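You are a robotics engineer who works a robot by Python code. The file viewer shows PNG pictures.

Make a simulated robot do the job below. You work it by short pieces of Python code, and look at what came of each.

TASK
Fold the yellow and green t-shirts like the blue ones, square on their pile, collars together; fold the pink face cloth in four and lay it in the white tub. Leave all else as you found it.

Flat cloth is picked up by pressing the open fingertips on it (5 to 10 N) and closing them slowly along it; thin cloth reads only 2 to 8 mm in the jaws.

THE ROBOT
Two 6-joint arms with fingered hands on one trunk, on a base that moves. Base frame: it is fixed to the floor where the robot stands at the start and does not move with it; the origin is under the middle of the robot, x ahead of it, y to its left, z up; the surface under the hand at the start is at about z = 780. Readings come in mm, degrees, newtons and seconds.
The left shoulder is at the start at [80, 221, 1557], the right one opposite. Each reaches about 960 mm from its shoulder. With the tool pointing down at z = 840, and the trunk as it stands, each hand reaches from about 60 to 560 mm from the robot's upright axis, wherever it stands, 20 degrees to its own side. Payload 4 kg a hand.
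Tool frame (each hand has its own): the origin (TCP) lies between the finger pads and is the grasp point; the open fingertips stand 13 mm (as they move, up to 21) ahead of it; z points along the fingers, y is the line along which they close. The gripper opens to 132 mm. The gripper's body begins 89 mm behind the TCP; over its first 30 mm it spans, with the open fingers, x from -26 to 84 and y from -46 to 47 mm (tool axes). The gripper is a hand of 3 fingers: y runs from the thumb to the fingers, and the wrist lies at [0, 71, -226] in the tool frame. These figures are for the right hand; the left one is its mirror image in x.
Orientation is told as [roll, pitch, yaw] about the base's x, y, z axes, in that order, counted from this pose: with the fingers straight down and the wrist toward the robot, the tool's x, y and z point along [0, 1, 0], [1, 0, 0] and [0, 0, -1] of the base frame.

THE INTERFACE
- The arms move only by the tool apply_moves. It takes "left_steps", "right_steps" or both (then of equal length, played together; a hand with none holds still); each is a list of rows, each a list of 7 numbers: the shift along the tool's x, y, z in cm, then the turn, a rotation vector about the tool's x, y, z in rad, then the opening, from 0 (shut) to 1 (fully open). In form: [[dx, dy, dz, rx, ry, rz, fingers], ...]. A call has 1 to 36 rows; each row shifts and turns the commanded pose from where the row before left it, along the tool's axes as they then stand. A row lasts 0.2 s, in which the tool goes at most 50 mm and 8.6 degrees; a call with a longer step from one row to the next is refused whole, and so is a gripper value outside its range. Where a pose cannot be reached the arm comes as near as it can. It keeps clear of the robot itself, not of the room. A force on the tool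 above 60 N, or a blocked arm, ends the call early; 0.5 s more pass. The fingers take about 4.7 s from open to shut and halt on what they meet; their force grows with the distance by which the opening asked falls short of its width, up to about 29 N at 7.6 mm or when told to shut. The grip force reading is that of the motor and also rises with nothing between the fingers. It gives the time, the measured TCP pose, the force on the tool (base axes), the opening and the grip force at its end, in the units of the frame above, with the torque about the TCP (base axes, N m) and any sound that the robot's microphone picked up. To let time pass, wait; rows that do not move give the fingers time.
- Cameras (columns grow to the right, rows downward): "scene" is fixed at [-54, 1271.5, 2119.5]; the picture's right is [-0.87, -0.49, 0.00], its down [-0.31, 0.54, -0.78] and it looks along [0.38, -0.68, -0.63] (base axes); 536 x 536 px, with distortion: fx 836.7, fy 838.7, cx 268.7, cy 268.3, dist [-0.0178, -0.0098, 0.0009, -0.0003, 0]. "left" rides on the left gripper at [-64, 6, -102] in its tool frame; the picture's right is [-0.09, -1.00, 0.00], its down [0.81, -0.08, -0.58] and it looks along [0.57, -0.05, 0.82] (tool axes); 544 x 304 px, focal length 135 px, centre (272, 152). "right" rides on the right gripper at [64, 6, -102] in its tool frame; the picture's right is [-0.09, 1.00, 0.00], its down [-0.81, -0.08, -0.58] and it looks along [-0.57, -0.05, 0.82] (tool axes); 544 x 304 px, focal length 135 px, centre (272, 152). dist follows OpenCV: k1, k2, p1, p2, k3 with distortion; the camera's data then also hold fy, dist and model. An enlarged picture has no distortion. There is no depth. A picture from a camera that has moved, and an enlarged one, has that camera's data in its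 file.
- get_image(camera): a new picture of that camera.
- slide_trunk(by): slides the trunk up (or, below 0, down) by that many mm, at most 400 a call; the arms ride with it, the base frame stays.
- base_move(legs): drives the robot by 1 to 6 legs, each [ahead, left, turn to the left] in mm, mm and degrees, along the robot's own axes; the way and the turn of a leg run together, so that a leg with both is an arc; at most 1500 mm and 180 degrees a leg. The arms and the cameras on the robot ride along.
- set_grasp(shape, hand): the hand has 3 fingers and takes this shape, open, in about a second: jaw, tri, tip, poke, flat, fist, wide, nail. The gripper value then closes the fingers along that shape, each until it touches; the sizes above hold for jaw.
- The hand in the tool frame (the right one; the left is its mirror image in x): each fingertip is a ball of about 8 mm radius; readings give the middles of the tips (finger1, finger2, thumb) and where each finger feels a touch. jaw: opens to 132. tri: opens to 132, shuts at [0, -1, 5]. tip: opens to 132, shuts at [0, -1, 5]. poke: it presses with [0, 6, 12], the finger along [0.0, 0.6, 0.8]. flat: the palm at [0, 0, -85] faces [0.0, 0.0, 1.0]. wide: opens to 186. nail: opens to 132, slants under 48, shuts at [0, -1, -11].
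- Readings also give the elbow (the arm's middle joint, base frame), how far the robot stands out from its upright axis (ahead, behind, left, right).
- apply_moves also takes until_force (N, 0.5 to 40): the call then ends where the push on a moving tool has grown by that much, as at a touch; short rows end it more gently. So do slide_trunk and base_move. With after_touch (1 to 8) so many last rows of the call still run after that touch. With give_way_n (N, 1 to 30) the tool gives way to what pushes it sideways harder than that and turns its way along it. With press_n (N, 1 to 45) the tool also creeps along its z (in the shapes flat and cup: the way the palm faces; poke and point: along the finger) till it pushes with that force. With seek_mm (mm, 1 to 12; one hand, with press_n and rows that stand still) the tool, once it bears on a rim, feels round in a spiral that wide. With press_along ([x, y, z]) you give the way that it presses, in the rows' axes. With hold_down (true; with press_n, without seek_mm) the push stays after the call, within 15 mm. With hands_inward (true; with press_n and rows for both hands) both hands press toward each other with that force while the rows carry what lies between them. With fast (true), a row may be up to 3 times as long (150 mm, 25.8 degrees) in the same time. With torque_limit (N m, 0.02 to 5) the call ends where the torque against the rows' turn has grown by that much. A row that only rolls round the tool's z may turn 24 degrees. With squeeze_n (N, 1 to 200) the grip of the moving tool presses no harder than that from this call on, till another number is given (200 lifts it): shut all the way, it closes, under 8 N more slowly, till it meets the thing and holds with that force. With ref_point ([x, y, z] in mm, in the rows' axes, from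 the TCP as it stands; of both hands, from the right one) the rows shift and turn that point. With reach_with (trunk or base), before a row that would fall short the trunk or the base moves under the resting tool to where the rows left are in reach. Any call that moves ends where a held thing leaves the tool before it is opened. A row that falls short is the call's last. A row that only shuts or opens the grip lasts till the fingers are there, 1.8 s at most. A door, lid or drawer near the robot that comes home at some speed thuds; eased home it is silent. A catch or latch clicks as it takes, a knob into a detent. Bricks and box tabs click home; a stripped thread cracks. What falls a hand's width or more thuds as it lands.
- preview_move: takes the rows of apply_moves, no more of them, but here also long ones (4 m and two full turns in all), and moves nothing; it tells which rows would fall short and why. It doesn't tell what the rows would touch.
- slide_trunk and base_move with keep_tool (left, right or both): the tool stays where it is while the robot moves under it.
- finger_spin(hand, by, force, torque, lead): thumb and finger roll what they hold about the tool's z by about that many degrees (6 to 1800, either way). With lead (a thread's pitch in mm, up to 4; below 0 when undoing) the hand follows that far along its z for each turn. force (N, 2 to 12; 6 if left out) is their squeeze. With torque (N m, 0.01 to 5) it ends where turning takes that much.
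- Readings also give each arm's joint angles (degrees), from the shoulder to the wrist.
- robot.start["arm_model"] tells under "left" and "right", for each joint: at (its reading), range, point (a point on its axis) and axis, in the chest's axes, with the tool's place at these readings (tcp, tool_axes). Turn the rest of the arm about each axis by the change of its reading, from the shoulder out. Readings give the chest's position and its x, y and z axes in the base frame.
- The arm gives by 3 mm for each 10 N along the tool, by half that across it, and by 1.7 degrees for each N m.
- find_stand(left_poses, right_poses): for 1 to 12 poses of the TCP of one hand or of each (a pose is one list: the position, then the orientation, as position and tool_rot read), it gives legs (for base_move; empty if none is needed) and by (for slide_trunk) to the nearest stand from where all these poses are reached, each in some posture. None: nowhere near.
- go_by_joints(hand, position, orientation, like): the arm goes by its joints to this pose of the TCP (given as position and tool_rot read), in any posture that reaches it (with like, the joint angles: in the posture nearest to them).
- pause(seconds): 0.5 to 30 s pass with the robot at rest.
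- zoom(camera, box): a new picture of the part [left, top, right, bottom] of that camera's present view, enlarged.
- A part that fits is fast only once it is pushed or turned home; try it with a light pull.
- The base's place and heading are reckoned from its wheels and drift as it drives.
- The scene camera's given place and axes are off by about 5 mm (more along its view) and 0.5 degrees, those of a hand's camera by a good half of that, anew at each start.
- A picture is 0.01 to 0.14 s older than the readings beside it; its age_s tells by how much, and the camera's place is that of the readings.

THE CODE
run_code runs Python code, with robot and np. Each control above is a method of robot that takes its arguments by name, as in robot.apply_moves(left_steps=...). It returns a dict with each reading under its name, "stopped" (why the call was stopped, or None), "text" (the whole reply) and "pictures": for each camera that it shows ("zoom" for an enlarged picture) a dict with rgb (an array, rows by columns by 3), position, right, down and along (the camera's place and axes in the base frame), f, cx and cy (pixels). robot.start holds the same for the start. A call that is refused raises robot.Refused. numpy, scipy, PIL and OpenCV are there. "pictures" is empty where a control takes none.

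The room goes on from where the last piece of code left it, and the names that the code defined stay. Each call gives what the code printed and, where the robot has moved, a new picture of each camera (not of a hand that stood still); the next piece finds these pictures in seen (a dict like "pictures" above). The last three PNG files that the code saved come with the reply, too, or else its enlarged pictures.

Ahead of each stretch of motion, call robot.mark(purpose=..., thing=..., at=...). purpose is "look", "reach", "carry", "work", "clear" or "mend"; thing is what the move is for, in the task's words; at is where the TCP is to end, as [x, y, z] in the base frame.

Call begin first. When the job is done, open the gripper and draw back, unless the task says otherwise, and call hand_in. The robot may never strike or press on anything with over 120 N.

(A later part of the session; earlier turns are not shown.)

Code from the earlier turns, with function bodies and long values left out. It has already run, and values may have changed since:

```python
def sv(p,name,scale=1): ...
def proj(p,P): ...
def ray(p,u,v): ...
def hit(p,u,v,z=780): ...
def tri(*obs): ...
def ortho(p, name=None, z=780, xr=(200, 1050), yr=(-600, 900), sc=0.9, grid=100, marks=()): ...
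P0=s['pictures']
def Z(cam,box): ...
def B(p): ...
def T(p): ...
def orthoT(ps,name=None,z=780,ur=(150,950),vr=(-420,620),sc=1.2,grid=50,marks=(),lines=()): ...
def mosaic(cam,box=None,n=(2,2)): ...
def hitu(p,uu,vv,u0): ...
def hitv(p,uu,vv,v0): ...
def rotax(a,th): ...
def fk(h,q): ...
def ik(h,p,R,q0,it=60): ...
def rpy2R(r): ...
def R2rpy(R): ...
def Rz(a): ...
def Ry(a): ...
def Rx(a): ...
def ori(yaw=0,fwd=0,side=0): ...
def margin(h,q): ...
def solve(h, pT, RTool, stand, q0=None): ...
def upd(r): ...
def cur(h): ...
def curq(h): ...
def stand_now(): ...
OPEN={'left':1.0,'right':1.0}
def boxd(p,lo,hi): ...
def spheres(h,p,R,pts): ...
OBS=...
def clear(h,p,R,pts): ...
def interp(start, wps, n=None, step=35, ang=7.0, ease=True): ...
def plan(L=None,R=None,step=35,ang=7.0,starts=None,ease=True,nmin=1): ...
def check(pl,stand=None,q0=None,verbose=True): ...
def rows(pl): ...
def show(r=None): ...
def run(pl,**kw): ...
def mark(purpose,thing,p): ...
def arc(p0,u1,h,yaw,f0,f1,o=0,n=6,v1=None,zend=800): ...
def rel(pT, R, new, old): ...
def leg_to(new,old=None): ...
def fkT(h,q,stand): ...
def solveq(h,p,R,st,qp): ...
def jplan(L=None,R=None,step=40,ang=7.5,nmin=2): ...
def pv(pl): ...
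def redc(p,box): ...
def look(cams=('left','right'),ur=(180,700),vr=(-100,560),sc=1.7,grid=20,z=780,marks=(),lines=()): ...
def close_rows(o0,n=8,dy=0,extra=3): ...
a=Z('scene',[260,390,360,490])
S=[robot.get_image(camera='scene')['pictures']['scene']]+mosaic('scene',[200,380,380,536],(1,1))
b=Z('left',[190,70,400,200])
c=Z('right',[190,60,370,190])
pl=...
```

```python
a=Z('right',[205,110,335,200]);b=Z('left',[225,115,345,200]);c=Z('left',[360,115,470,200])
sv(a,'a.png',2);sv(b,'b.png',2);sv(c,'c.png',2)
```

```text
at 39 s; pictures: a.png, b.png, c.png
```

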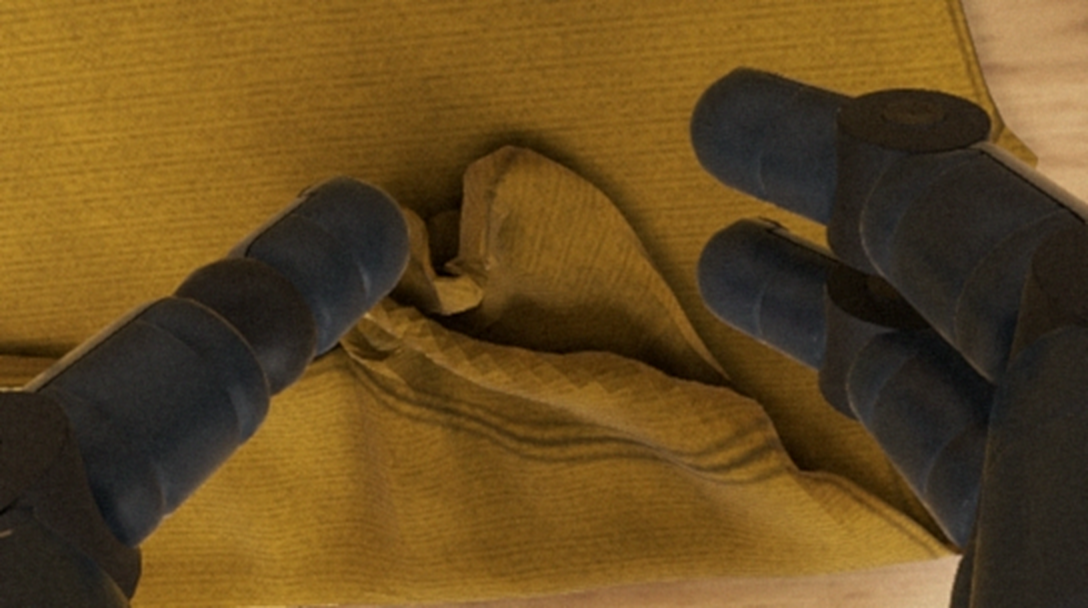

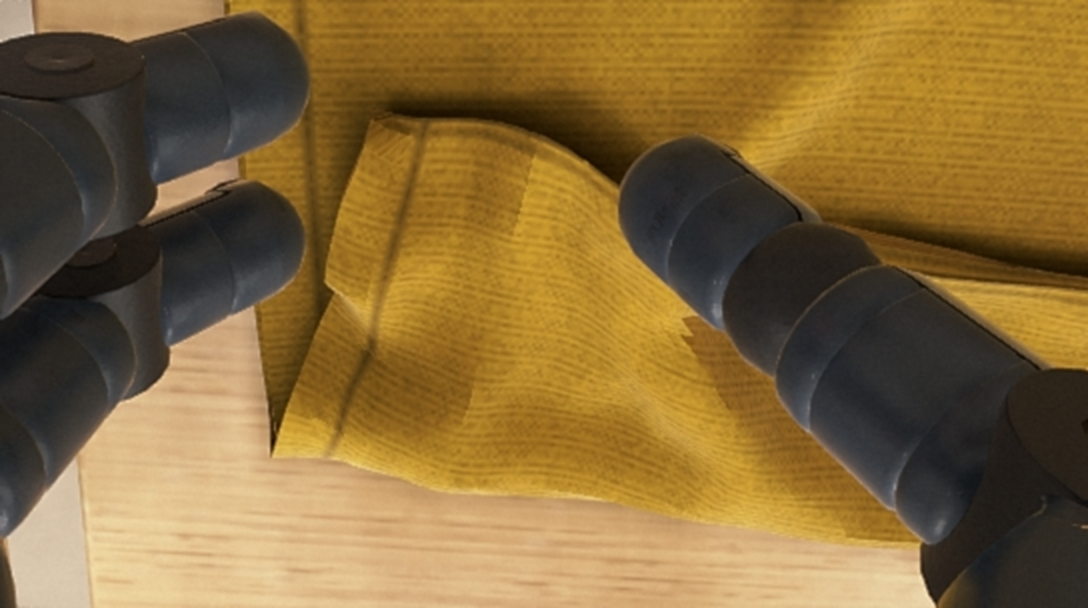

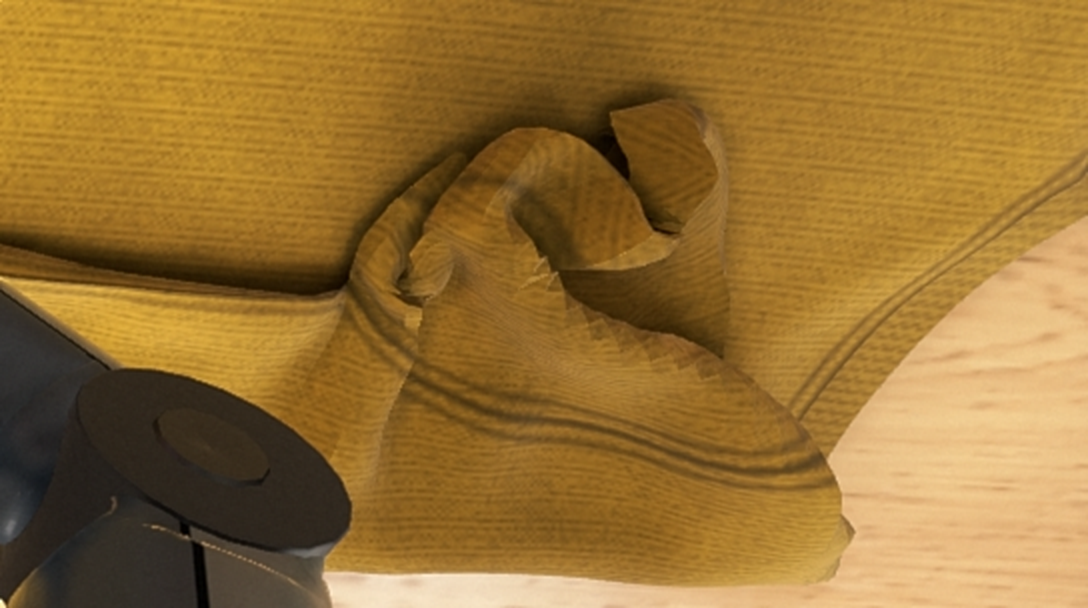

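```python
mark('mend','yellow t-shirt',[420,130,802])
pl=plan([([490,392,850],ori(90,0),0.45),([484,392,802],ori(90,0),0.45)],[([468,135,850],ori(-85,0),0.4),([462,135,802.5],ori(-85,0),0.4)],step=30);check(pl)
r=run(pl);show()
pl=plan([([440,398,801.5],ori(90,0),0.45)],[([432,133,802],ori(-85,0),0.4)],step=10)
r=run(pl);show()
S=[robot.get_image(camera='scene')['pictures']['scene']]+mosaic('scene',[200,380,380,536],(1,1))
orthoT(S,'a.png',ur=(330,680),vr=(0,450),sc=2,grid=20,z=785)
```

```text
left {'n': 7, 'err': np.float64(0.1), 'margin': 14, 'jump': 4, 'clear': (54, 'table', 7), 'q': array([  7.,   4.,  80.,  39., -94.,  76.])}
right {'n': 7, 'err': np.float64(0.0), 'margin': 34, 'jump': 4, 'clear': (54, 'table', 7), 'q': array([-16.,  -4.,  89.,  39., -75., 101.])}
arm-arm 172
left [484.7 392.1 802. ] z [ 0.   -0.01 -1.  ] y [-0.    1.   -0.01] F [0.3, 0.0, 0.9] gap 59.1 gf 0.1 q [  8.   4.  81.  39. -95.  76.]
right [462.2 135.5 802.5] z [ 0.01 -0.   -1.  ] y [ 0.09 -1.    0.  ] F [-1.2, -0.8, 1.1] gap 51.0 gf 0.1 q [-17.  -4.  89.  39. -75. 101.]
stand [  38.7  140.3    6.4 1469.4] t 41.2 stopped None
left [440.  397.3 801. ] z [ 0.  0. -1.] y [0. 1. 0.] F [1.3, 0.2, 0.4] gap 59.1 gf 0.1 q [ 10.  -2.  88.  38. -96.  74.]
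right [431.1 132.6 801.6] z [-0.01  0.   -1.  ] y [ 0.09 -1.   -0.01] F [0.1, -0.5, -0.3] gap 51.0 gf 0.1 q [-18.  -8.  93.  39. -74. 102.]
stand [  38.7  140.3    6.4 1469.4] t 42.9 stopped None
at 43 s; pictures: scene, right, left, a.png
```

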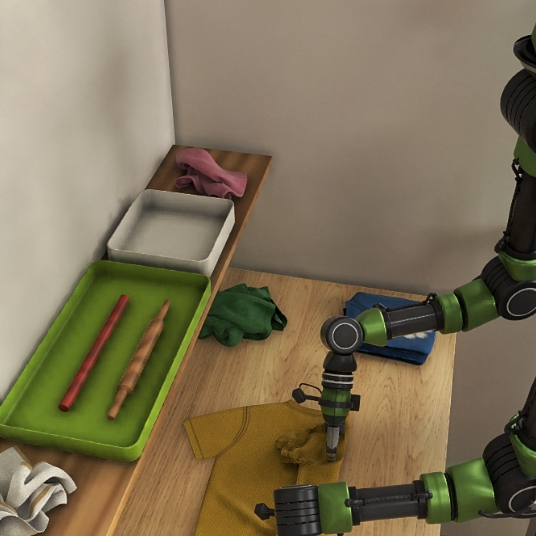

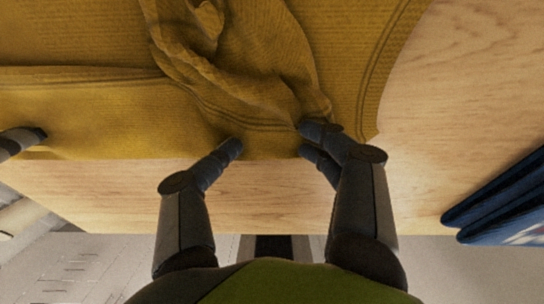

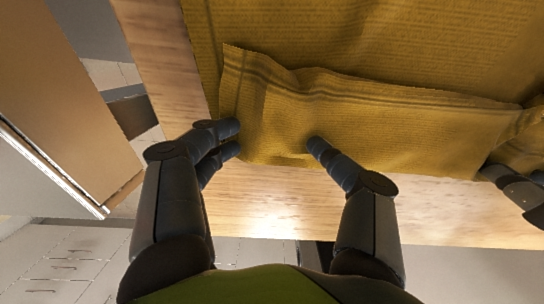

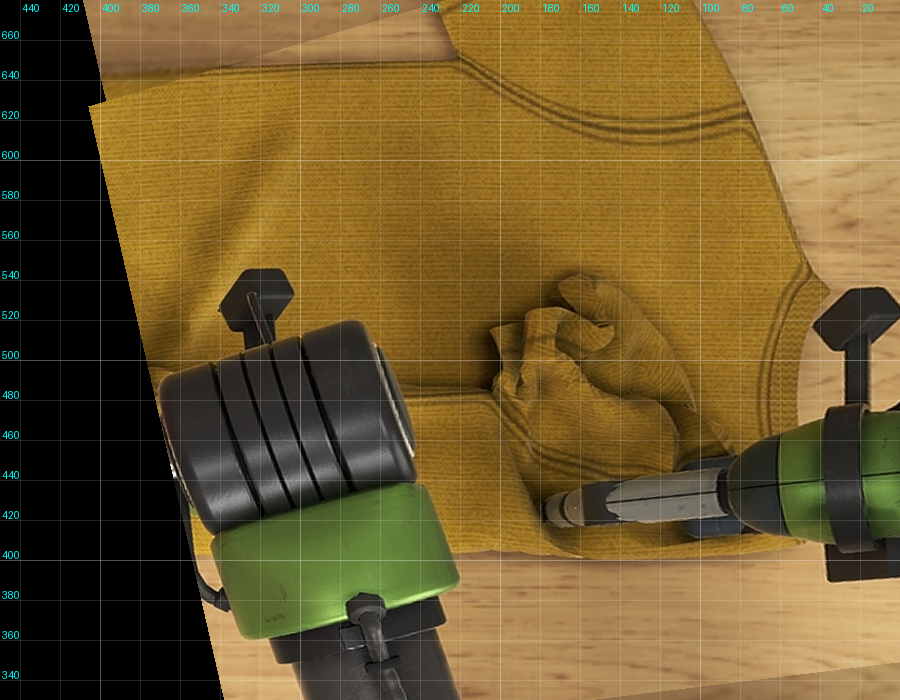

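```python
pl=plan([([415,401,801.5],ori(90,0),0.45)],[([417,130,802],ori(-85,0),0.4)],step=10)
r=run(pl)
pl=plan([([418,401,835],ori(90,0),0.45),([500,420,880],ori(90,5),0.3)],[([420,130,835],ori(-85,0),0.4),([490,158,870],ori(-65,0),0.05)],step=30);check(pl)
r=run(pl);show()
K=look(('scene','left','right'),ur=(330,680),vr=(-20,520),sc=2,z=785)
```

```text
left {'n': 6, 'err': np.float64(0.0), 'margin': 11, 'jump': 4, 'clear': (54, 'table', 0), 'q': array([  11.,    4.,   94.,   41., -103.,   78.])}
right {'n': 6, 'err': np.float64(0.0), 'margin': 20, 'jump': 6, 'clear': (54, 'table', 0), 'q': array([-17.,   5.,  91.,  40., -95.,  93.])}
arm-arm 176
left [499.6 420.2 879.8] z [ 0.08 -0.   -1.  ] y [-0.  1. -0.] F [-0.2, 0.2, 0.6] gap 39.6 gf 0.0 q [  12.    4.   94.   41. -104.   78.]
right [489.4 158.4 870.9] z [-0.    0.01 -1.  ] y [ 0.43 -0.9  -0.01] F [0.4, 0.1, 0.0] gap 9.3 gf 5.1 q [-17.   4.  92.  40. -95.  93.]
stand [  38.7  140.3    6.4 1469.4] t 46.2 stopped None
at 46 s; pictures: scene, right, left, a.png, b.png, c.png
```

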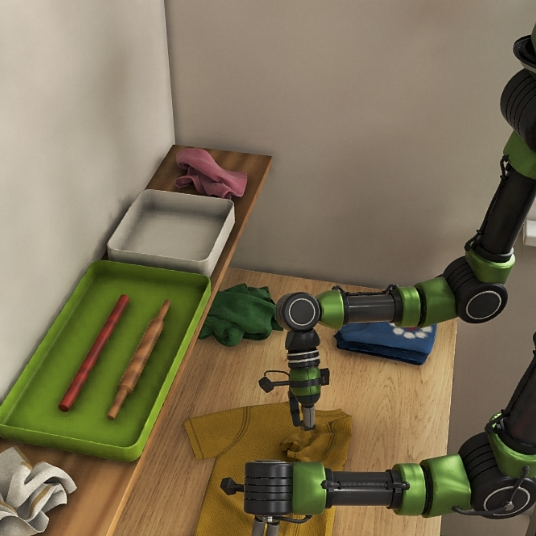

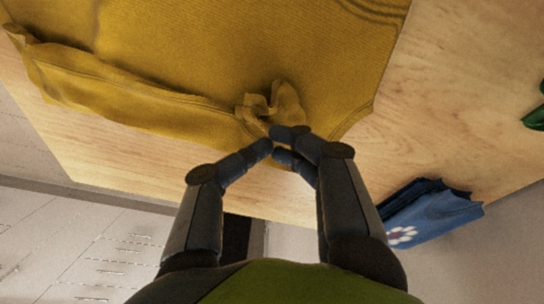

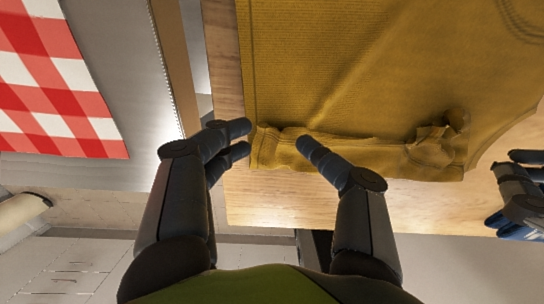

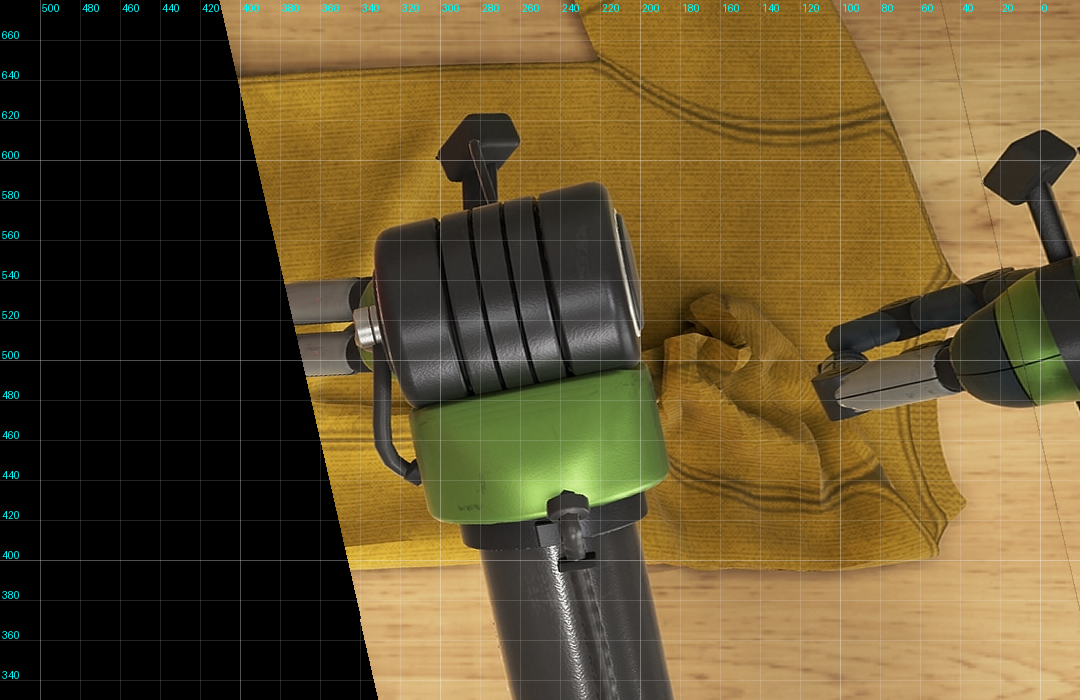

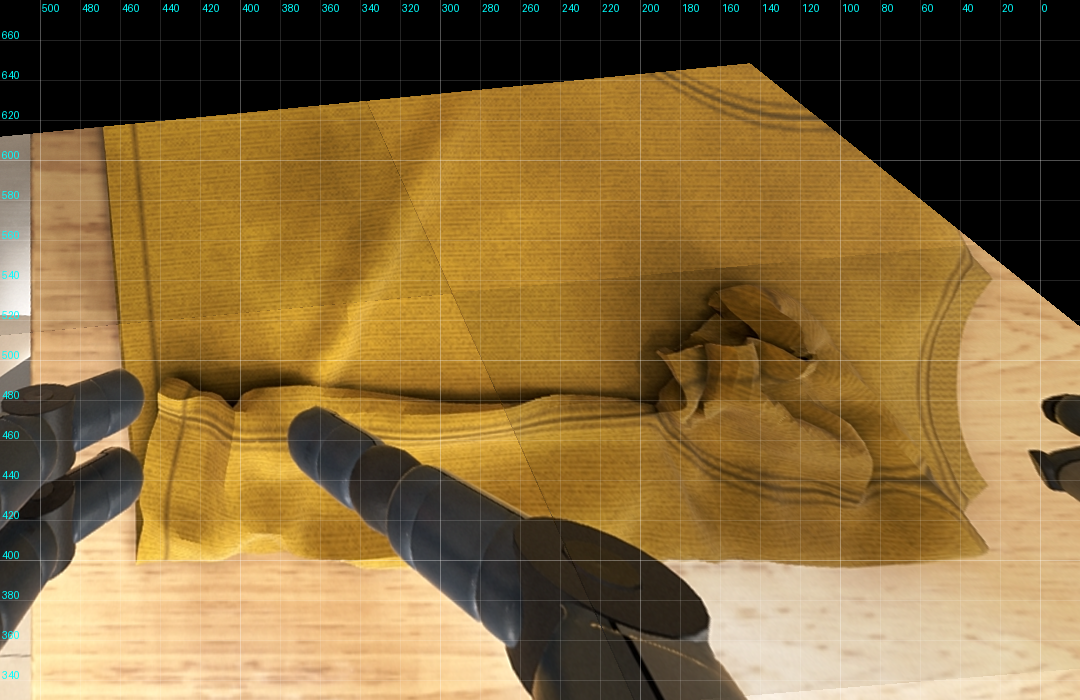

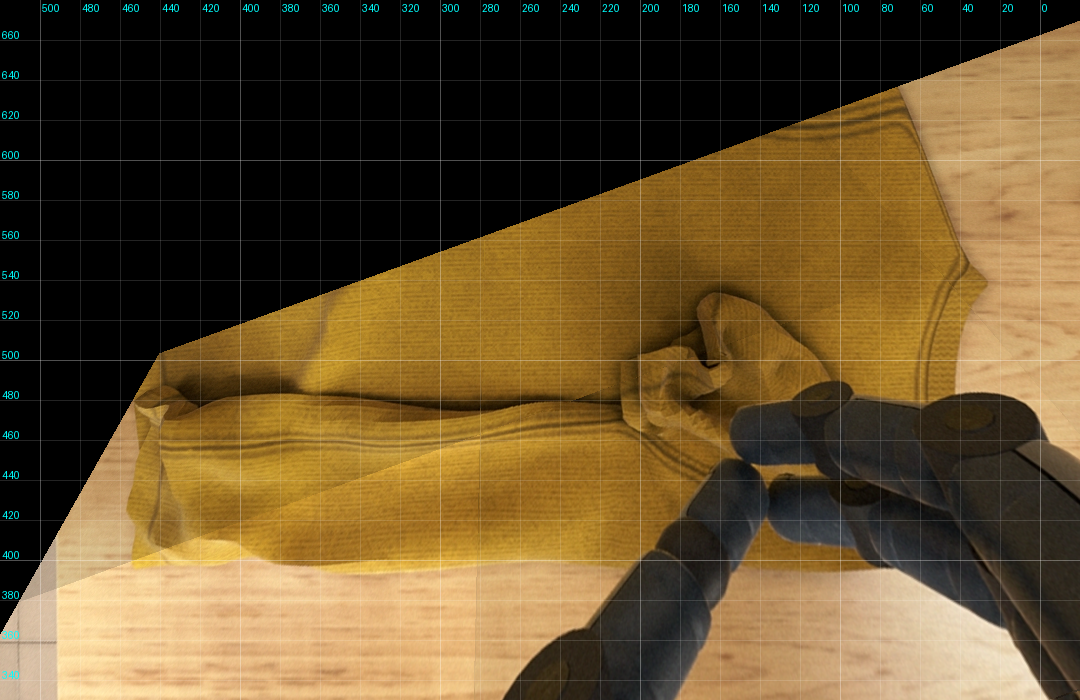

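```python
pl=plan(None,[([500,166,806],ori(-62,0),0.05)],step=25);r=run(pl)
pl=plan(None,[([503,168,804],ori(-62,0),0.3),([506,170,803],ori(-62,0),0.62)],nmin=11,ease=False);r=run(pl);show()
pl=plan(None,[([508,170,830],ori(-62,0),0.65),([570,140,885],ori(-75,15),0.45)],step=30);check(pl);r=run(pl);show()
K=look(('scene','left','right'),ur=(330,780),vr=(-20,520),sc=1.8,z=785)
```

```text
left [500.  420.6 879.8] z [ 0.08 -0.   -1.  ] y [ 0.  1. -0.] F [0.4, 0.4, 0.5] gap 39.6 gf 0.1 q [  12.    4.   94.   41. -104.   78.]
right [506.  170.6 802.6] z [ 0.  0. -1.] y [ 0.47 -0.88 -0.  ] F [0.2, -0.6, 0.0] gap 79.8 gf 0.1 q [-18.   9.  74.  40. -87.  83.]
stand [  38.7  140.3    6.4 1469.4] t 51.2 stopped None
right {'n': 5, 'err': np.float64(0.0), 'margin': 25, 'jump': 7, 'clear': (55, 'table', 0), 'q': array([-14.,   5.,  93.,  35., -82.,  90.])}
left [500.  420.6 879.9] z [ 0.08 -0.   -1.  ] y [ 0.  1. -0.] F [0.3, 0.3, 0.3] gap 39.6 gf 0.2 q [  12.    4.   94.   41. -104.   78.]
right [571.1 140.1 885.5] z [ 0.25 -0.   -0.97] y [ 0.25 -0.96  0.07] F [0.3, 0.0, -0.6] gap 54.9 gf 0.1 q [-14.   5.  93.  35. -82.  90.]
stand [  38.7  140.3    6.4 1469.4] t 52.9 stopped None
at 53 s; pictures: scene, right, a.png, b.png, c.png
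```

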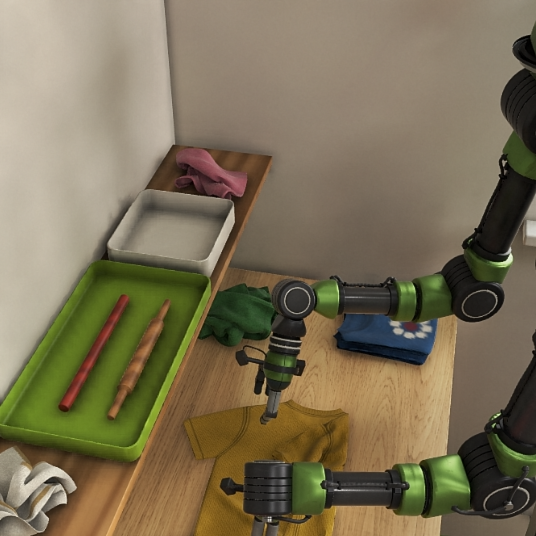

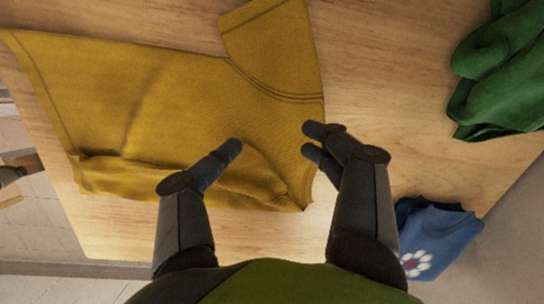

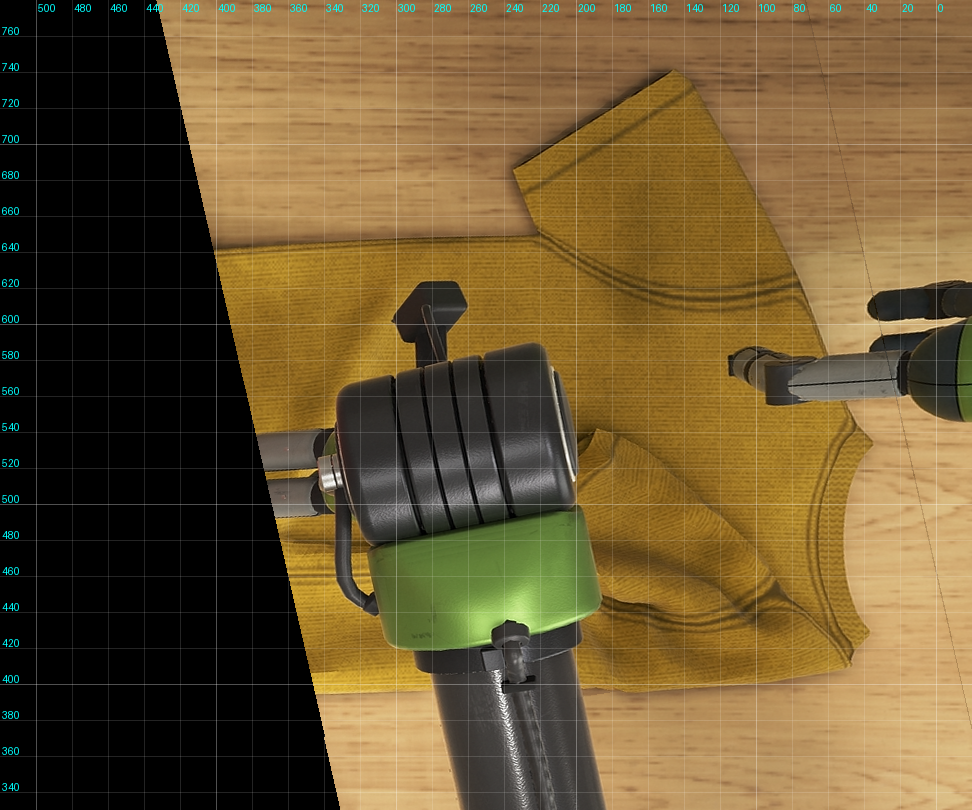

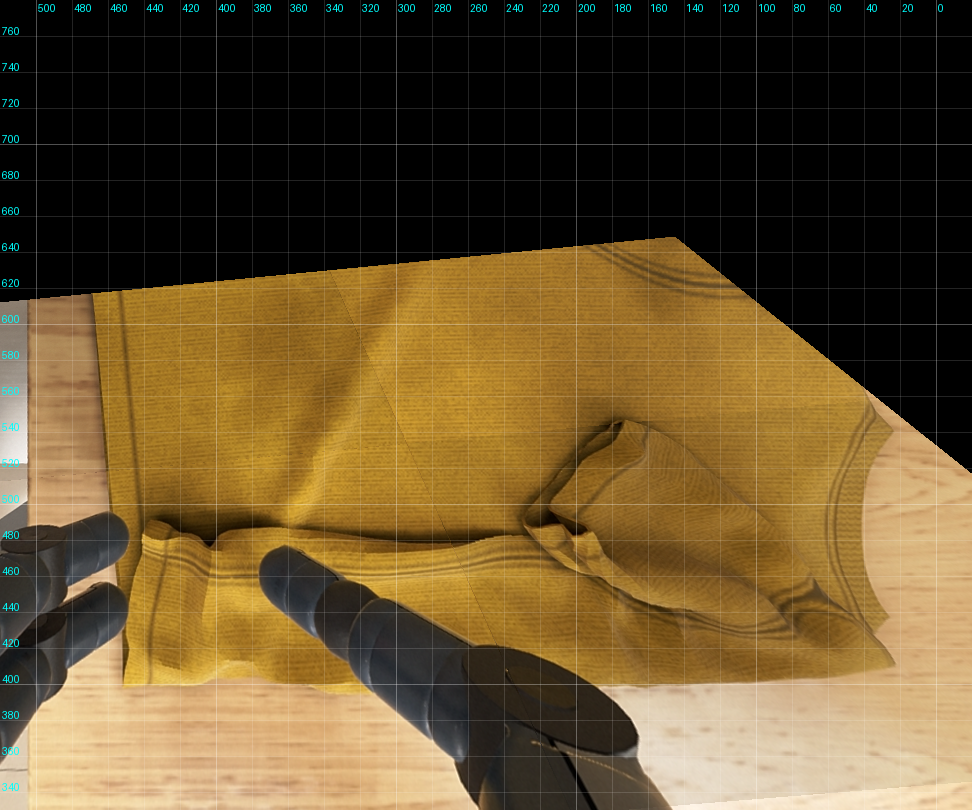

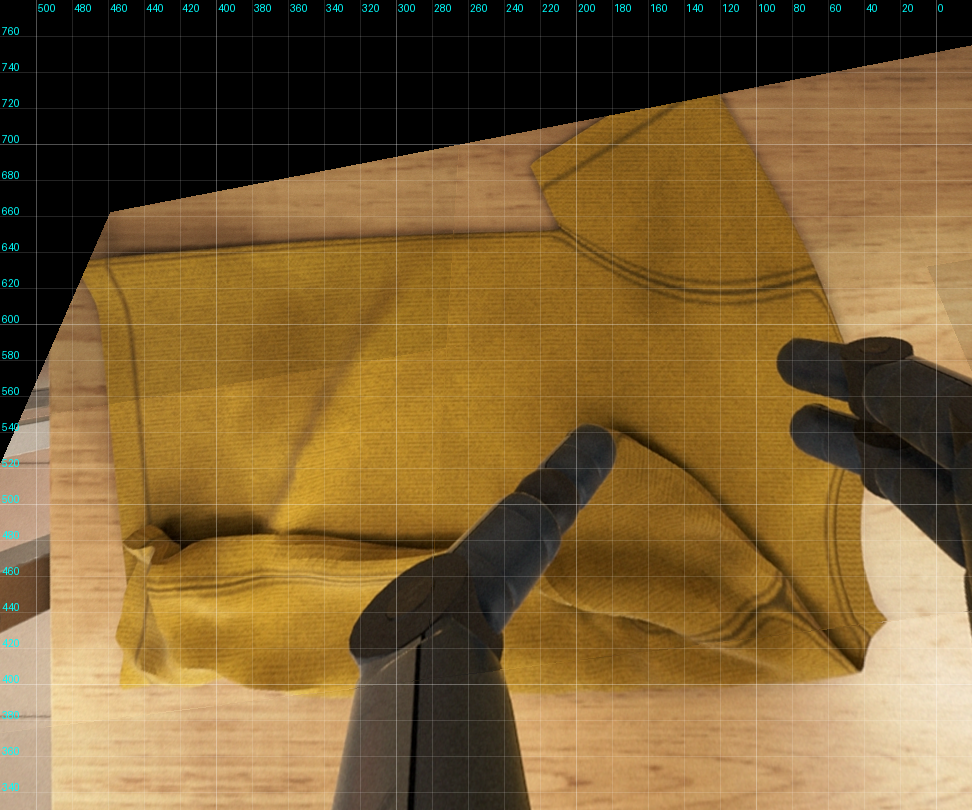

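```python
st0=stand_now()
for cz in (1470,1400,1340):
  st=(st0[0],st0[1],st0[2],cz);print('chest',cz)
  for h,p0,u1,hh,yws in (('right',[705,175,795],455,90,(149,135,-150,-45,-30)),('left',[622,440,795],520,40,(-175,-160,-150,160,150,30))):
    for yw in yws:
      for f1 in (40,):
        pl=plan(**{h[0].upper():arc(p0,u1,hh,yw,0,f1,zend=815)},starts={h:(p0,ori(yw),0)})
        rs=check(pl,st,{h:None},verbose=False)[h];q0=solve(h,p0,ori(yw),st)[0]
        print(h,yw,f1,'err',rs['err'],'mar',rs['margin'],'jump',rs['jump'],rs['clear'],np.round(q0),rs['q'])
```

```text
chest 1470
right 149 40 err 13.8 mar 22 jump 23 (8, 'shelf', 1) [-23.  41.  24. -44. -51. -96.] [-61.  -7.  78. -78. -83. -53.]
right 135 40 err 733.4 mar 0 jump 250 (-56, 'tray', 2) [-24.  39.  29. -42. -63. -88.] [-55.  22.  60. -73. -87. 172.]
right -150 40 err 477.9 mar 0 jump 17 (9, 'shelf', 1) [-16.  33.  36.   9. -30. 166.] [-67.  -6.  81. -84. -52. 172.]
right -45 40 err 62.2 mar 13 jump 37 (-58, 'shelf', 3) [-11.  40.  31.  33. -90.  57.] [-37. -14.  97.  16. -59.  74.]
right -30 40 err 73.9 mar 12 jump 19 (-58, 'shelf', 3) [-12.  41.  30.  27. -98.  46.] [-38. -11.  96.  11. -69.  65.]
left -175 40 err 17.2 mar 0 jump 61 (47, 'table', 0) [  2.  15.  65.   3. -40. 172.] [ 10. -16.  85. 129. -16.  51.]
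left -160 40 err 98.5 mar 0 jump 39 (47, 'table', 0) [  -1.   15.   64.  -14.  -41. -159.] [   5.  -17.   86.    8.    9. -172.]
left -150 40 err 0.1 mar 29 jump 48 (47, 'table', 0) [  -2.   16.   63.  -23.  -45. -143.] [   2.  -17.   87. -122.  -12.  -36.]
left 160 40 err 0.2 mar 37 jump 24 (47, 'table', 0) [  5.  17.  62.  28. -47. 135.] [ 16. -15.  85.  99. -35.  58.]
left 150 40 err 0.1 mar 50 jump 19 (47, 'table', 0) [  7.  18.  60.  34. -52. 122.] [ 18. -14.  84.  91. -42.  57.]
left 30 40 err 1299.0 mar 0 jump 186 (-23, 'shelf', 1) [  4.  52.   3.  12. -93.  16.] [   8.  124.    2.   58. -101. -172.]
chest 1400
right 149 40 err 0.1 mar 30 jump 13 (8, 'shelf', 1) [ -23.   35.   46.  -38.  -64. -107.] [-60. -10.  94. -77. -85. -65.]
right 135 40 err 0.2 mar 22 jump 15 (3, 'shelf', 1) [-24.  39.  38. -41. -70. -93.] [-60.  -8.  93. -72. -93. -55.]
right -150 40 err 386.1 mar 0 jump 16 (9, 'shelf', 1) [-16.  27.  58.   6. -46. 170.] [-62. -13. 101. -75. -50. 172.]
right -45 40 err 789.5 mar 0 jump 214 (-58, 'tray', 4) [-11.  45.  30.  34. -95.  59.] [ -47.    0.  105.    9.  -78. -172.]
right -30 40 err 822.8 mar 0 jump 213 (-58, 'tray', 3) [-12.  59.   2.  27. -90.  41.] [ -51.    5.   98.    7.  -86. -172.]
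left -175 40 err 22.0 mar 0 jump 31 (47, 'table', 0) [  2.  13.  80.   3. -53. 172.] [ 10. -20. 101.  85. -13.  96.]
left -160 40 err 0.2 mar 10 jump 15 (47, 'table', 0) [  -1.   13.   79.  -11.  -54. -162.] [   5.  -21.  102.  -26.   -3. -141.]
left -150 40 err 0.1 mar 23 jump 22 (47, 'table', 0) [  -2.   14.   78.  -19.  -57. -149.] [  2. -20. 102. -64. -11. -95.]
left 160 40 err 0.1 mar 30 jump 20 (47, 'table', 0) [  5.  14.  78.  23. -59. 142.] [ 16. -19. 100.  82. -35.  79.]
left 150 40 err 0.1 mar 42 jump 17 (47, 'table', 0) [  7.  15.  76.  29. -63. 130.] [ 18. -17. 100.  79. -43.  74.]
left 30 40 err 43.3 mar 0 jump 20 (-8, 'shelf', 2) [   4.   42.   32.   14. -112.   21.] [ 12.  -6. 102.  19. -99.   8.]
chest 1340
right 149 40 err 0.0 mar 27 jump 11 (8, 'shelf', 1) [ -23.   32.   60.  -36.  -73. -115.] [-60. -11. 105. -76. -88. -74.]
right 135 40 err 0.2 mar 18 jump 12 (3, 'shelf', 1) [ -24.   36.   54.  -39.  -80. -102.] [-60.  -9. 104. -73. -96. -65.]
right -150 40 err 318.0 mar 0 jump 15 (9, 'shelf', 1) [-16.  26.  70.   6. -57. 171.] [-59. -17. 113. -66. -50. 172.]
right -45 40 err 0.1 mar 2 jump 20 (-58, 'shelf', 3) [-11.  53.  22.  35. -95.  59.] [-37. -14. 119.  14. -80.  79.]
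right -30 40 err 44.1 mar 0 jump 25 (-58, 'shelf', 3) [ -12.   51.   26.   29. -105.   49.] [-38. -12. 118.  11. -91.  69.]
left -175 40 err 24.8 mar 0 jump 16 (47, 'table', 0) [  2.  13.  89.   2. -63. 172.] [ 10. -22. 112.  50. -17. 132.]
left -160 40 err 0.0 mar 7 jump 14 (47, 'table', 0) [  -1.   13.   89.  -10.  -64. -165.] [   5.  -22.  113.   -6.  -12. -161.]
left -150 40 err 0.2 mar 19 jump 13 (47, 'table', 0) [  -2.   14.   88.  -18.  -66. -153.] [   2.  -22.  113.  -35.  -18. -125.]
left 160 40 err 0.2 mar 26 jump 17 (47, 'table', 0) [  5.  14.  88.  21. -68. 146.] [ 16. -20. 111.  69. -38.  95.]
left 150 40 err 0.1 mar 32 jump 15 (47, 'table', 0) [  7.  15.  86.  27. -72. 135.] [ 18. -19. 111.  69. -46.  87.]
left 30 40 err 112.2 mar 0 jump 16 (-12, 'shelf', 2) [   4.   38.   52.   16. -115.   25.] [  12.   -5.  112.   20. -108.   11.]
at 53 s; pictures: none, as the robot has not moved
```

```python
for px in ((2,197),(50,229),(104,264)):
    print(np.round(hitu(P0['left'],*px,913)))
zz=Z('scene',[225,140,285,200]);sv(zz,'a.png',1.5)
st=(st0[0],st0[1],st0[2],1400)
def arc2(p0,p1,h,y0,y1,f0,f1,o=0,n=8,fe=1.0):
    out=[];p0=np.array(p0,float);p1=np.array(p1,float)
    for t in np.arange(1,n+1)/n:
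        a=np.pi*t;w=(1-np.cos(a))/2;p=p0+(p1-p0)*w;p[2]=p0[2]+(p1[2]-p0[2])*t+h*np.sin(a)
        out.append((p,ori(y0+(y1-y0)*t,f0+(f1-f0)*t**fe),o))
    return out
for y0,y1,f1 in ((-147,-125,45),(-140,-110,45),(-140,-140,35),(-140,-100,40)):
    pr=[700,152,793];pl_=[629,420,793]
    pl=plan(arc2(pl_,[520,425,818],35,90,90,0,72),arc2(pr,[465,150,820],80,y0,y1,0,f1,fe=0.7),starts={'left':(pl_,ori(90),0),'right':(pr,ori(y0),0)})
    check(pl,st,{'left':None,'right':[-16,27,58,6,-46,160]})
```

```text
[ 913.  113. 1112.]
[ 913.  192. 1111.]
[ 913.  320. 1109.]
left {'n': 12, 'err': np.float64(0.2), 'margin': 21, 'jump': 12, 'clear': (25, 'shelf', 0), 'q': array([ 25., -16.,  88.,  82., -69.,  -3.])}
right {'n': 12, 'err': np.float64(221.2), 'margin': 0, 'jump': 17, 'clear': (20, 'shelf', 1), 'q': array([-49., -23., 106., -65., -23., 172.])}
arm-arm 187
left {'n': 12, 'err': np.float64(0.2), 'margin': 21, 'jump': 12, 'clear': (25, 'shelf', 0), 'q': array([ 25., -16.,  88.,  82., -69.,  -3.])}
right {'n': 12, 'err': np.float64(0.1), 'margin': 17, 'jump': 10, 'clear': (17, 'shelf', 1), 'q': array([-40., -25., 107., -19., -16., 155.])}
arm-arm 188
left {'n': 12, 'err': np.float64(0.2), 'margin': 21, 'jump': 12, 'clear': (25, 'shelf', 0), 'q': array([ 25., -16.,  88.,  82., -69.,  -3.])}
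right {'n': 12, 'err': np.float64(238.3), 'margin': 0, 'jump': 12, 'clear': (15, 'shelf', 1), 'q': array([-47., -21., 109., -53., -33., 172.])}
arm-arm 188
left {'n': 12, 'err': np.float64(0.2), 'margin': 21, 'jump': 12, 'clear': (25, 'shelf', 0), 'q': array([ 25., -16.,  88.,  82., -69.,  -3.])}
right {'n': 12, 'err': np.float64(0.1), 'margin': 19, 'jump': 10, 'clear': (16, 'shelf', 1), 'q': array([-36., -23., 110.,  10., -29., 121.])}
arm-arm 188
at 53 s; pictures: a.png
```

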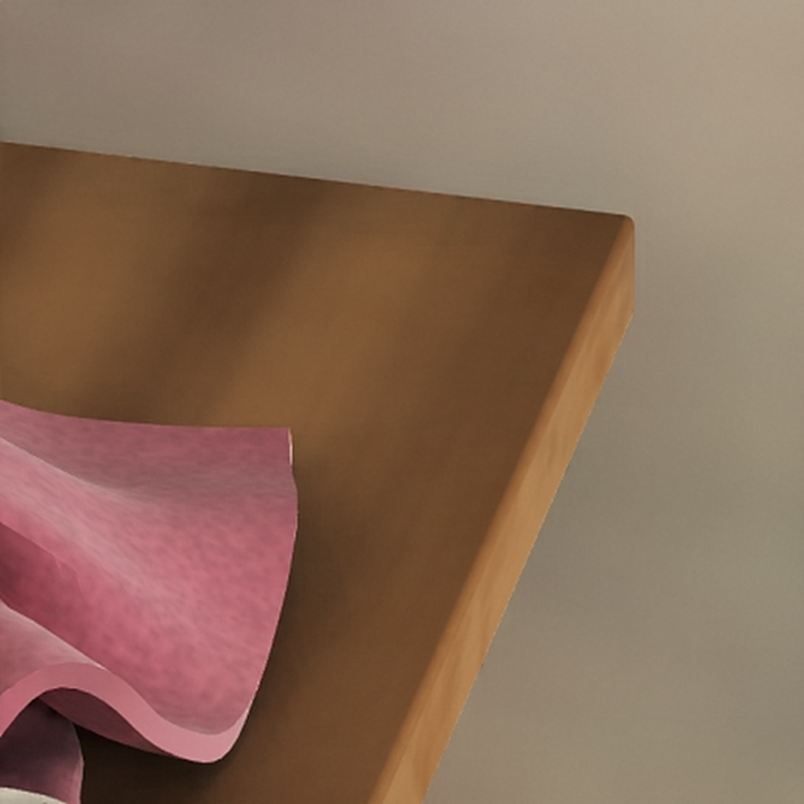

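```python
OBS['shelf']=([665,-400,1106],[930,900,1132]);OBS['tray']=([672,60,1132],[930,560,1175]);OBS['tub']=([680,-160,1132],[930,80,1200])
mark('reach','yellow t-shirt',[700,152,815])
r=upd(robot.slide_trunk(by=-60,keep_tool='both'));show()
pl=plan([([580,425,860],ori(90,8),0.28),([628,428,815],ori(90,0),0.28)],[([650,150,850],ori(-115,18),0.33),([703,155,812],ori(-142,0),0.33)],step=30);check(pl)
if pv(pl):
    r=run(pl);show()
    K=look(('scene','left','right'),ur=(480,800),vr=(-20,520),sc=2,z=784)
```

```text
left [499.6 420.2 880. ] z [ 0.08 -0.   -1.  ] y [-0.  1. -0.] F [0.1, 0.2, 0.6] gap 39.6 gf 0.0 q [  12.    5.  103.   43. -111.   85.]
right [570.8 140.4 885.2] z [ 0.25 -0.   -0.97] y [ 0.25 -0.96  0.07] F [0.4, -0.4, -1.0] gap 59.7 gf 0.1 q [-14.   6. 102.  34. -90.  96.]
stand [  38.7  140.3    6.4 1409.6] t 54.4 stopped None
left {'n': 12, 'err': np.float64(0.2), 'margin': 4, 'jump': 7, 'clear': (16, 'shelf', 11), 'q': array([  7.,  28.,  58.,  39., -96.,  77.])}
right {'n': 12, 'err': np.float64(0.2), 'margin': 16, 'jump': 7, 'clear': (13, 'shelf', 12), 'q': array([-13.,  26.,  62.,  15., -50., 156.])}
arm-arm 191
['every row is in reach']
left [627.8 428.4 814.8] z [ 0. -0. -1.] y [ 0.  1. -0.] F [0.4, 0.2, 0.5] gap 38.1 gf 0.1 q [  8.  28.  60.  39. -97.  77.]
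right [702.7 155.2 812.2] z [-0.  0. -1.] y [-0.79 -0.61  0.  ] F [0.1, -0.3, 0.9] gap 43.2 gf 0.1 q [-14.  25.  63.  15. -51. 157.]
stand [  38.7  140.3    6.4 1409.6] t 57.6 stopped None
at 58 s; pictures: scene, right, left, a.png, b.png, c.png
```

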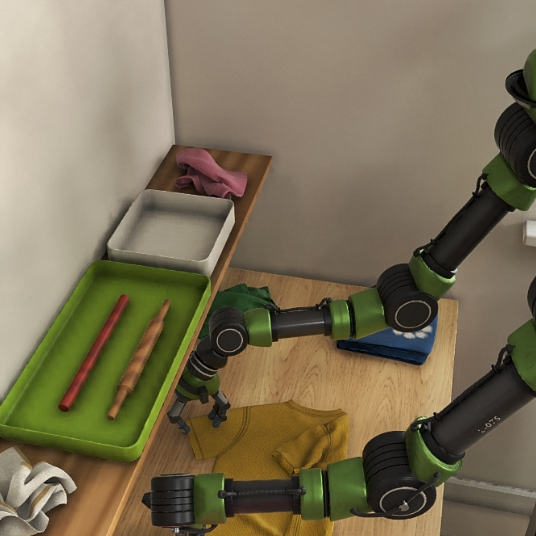

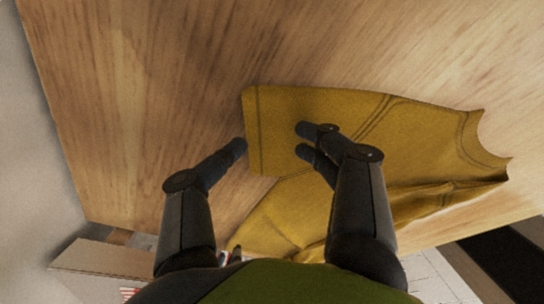

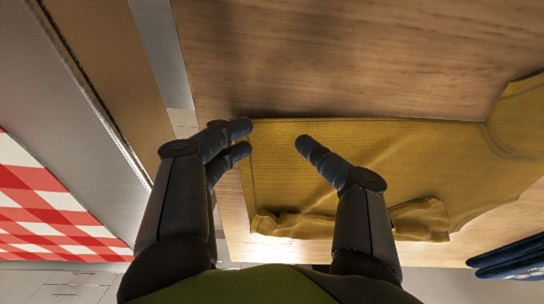

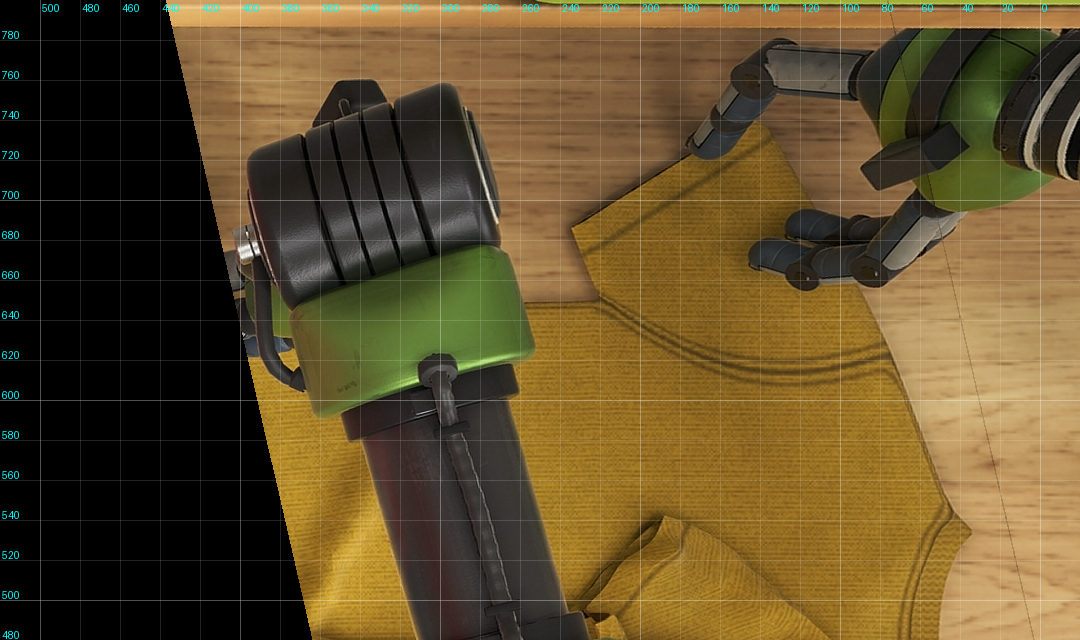

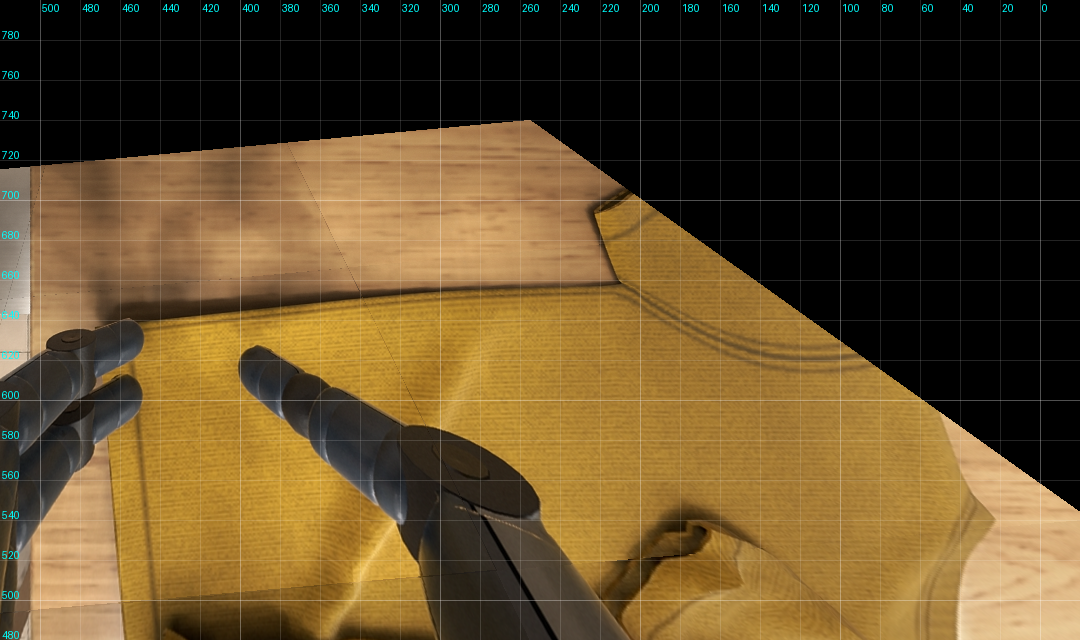

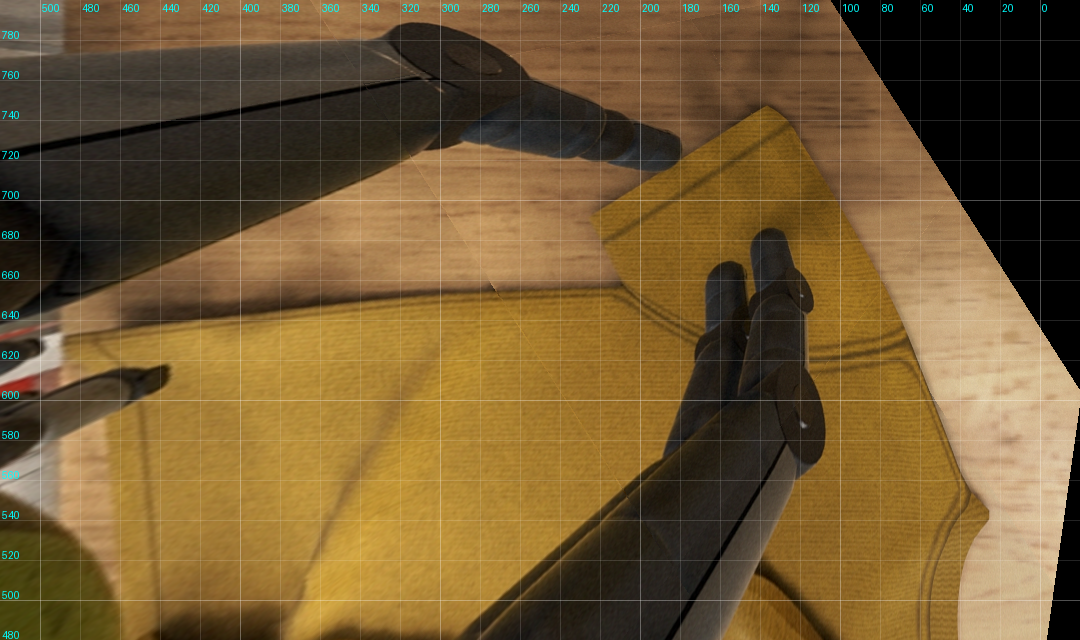

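```python
r=run(plan([([629,429,800],ori(90),0.28)],[([696,150,800],ori(-142),0.33)],step=15))
r=upd(robot.apply_moves(left_steps=[[0,0,0,0,0,0,0.28]]*3+close_rows(0.28,8,-12),right_steps=[[0,0,0,0,0,0,0.33]]*3+close_rows(0.33,8,16),press_n=7));OPEN.update(left=0,right=0);show()
a=Z('left',[190,80,370,200]);b=Z('right',[190,70,370,200])
```

```text
left [630.1 417.8 793. ] z [ 0.    0.01 -1.  ] y [0.   1.   0.01] F [-0.1, 1.8, 7.2] gap 8.7 gf 29.1 q [  6.  29.  54.  38. -93.  76.]
right [685.2 140.9 793. ] z [ 0.01  0.01 -1.  ] y [-0.79 -0.61 -0.01] F [0.8, 2.4, 6.9] gap 12.6 gf 28.6 q [-13.  22.  66.  16. -49. 155.]
stand [  38.8  140.4    6.4 1409.6] t 61.3 stopped None
at 61 s; pictures: scene, right, left, 379_zoom.png, 380_zoom.png
```

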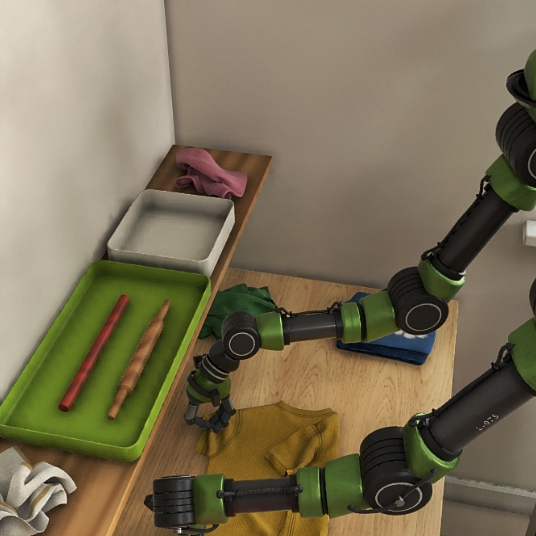

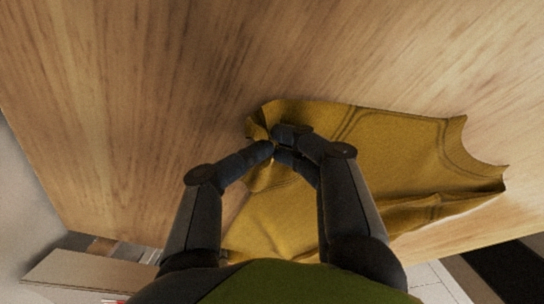

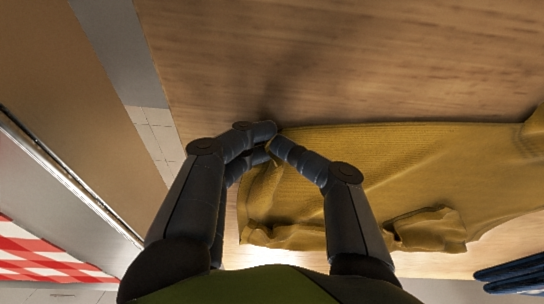

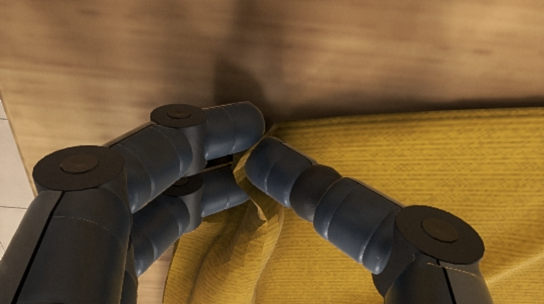

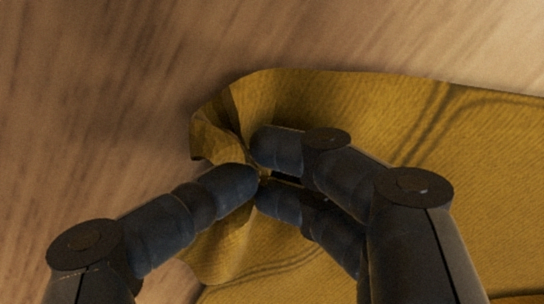

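```python
K=look(('scene','left'),ur=(360,780),vr=(-20,520),sc=2,z=784)
```

```text
at 61 s; pictures: a.png, b.png
```

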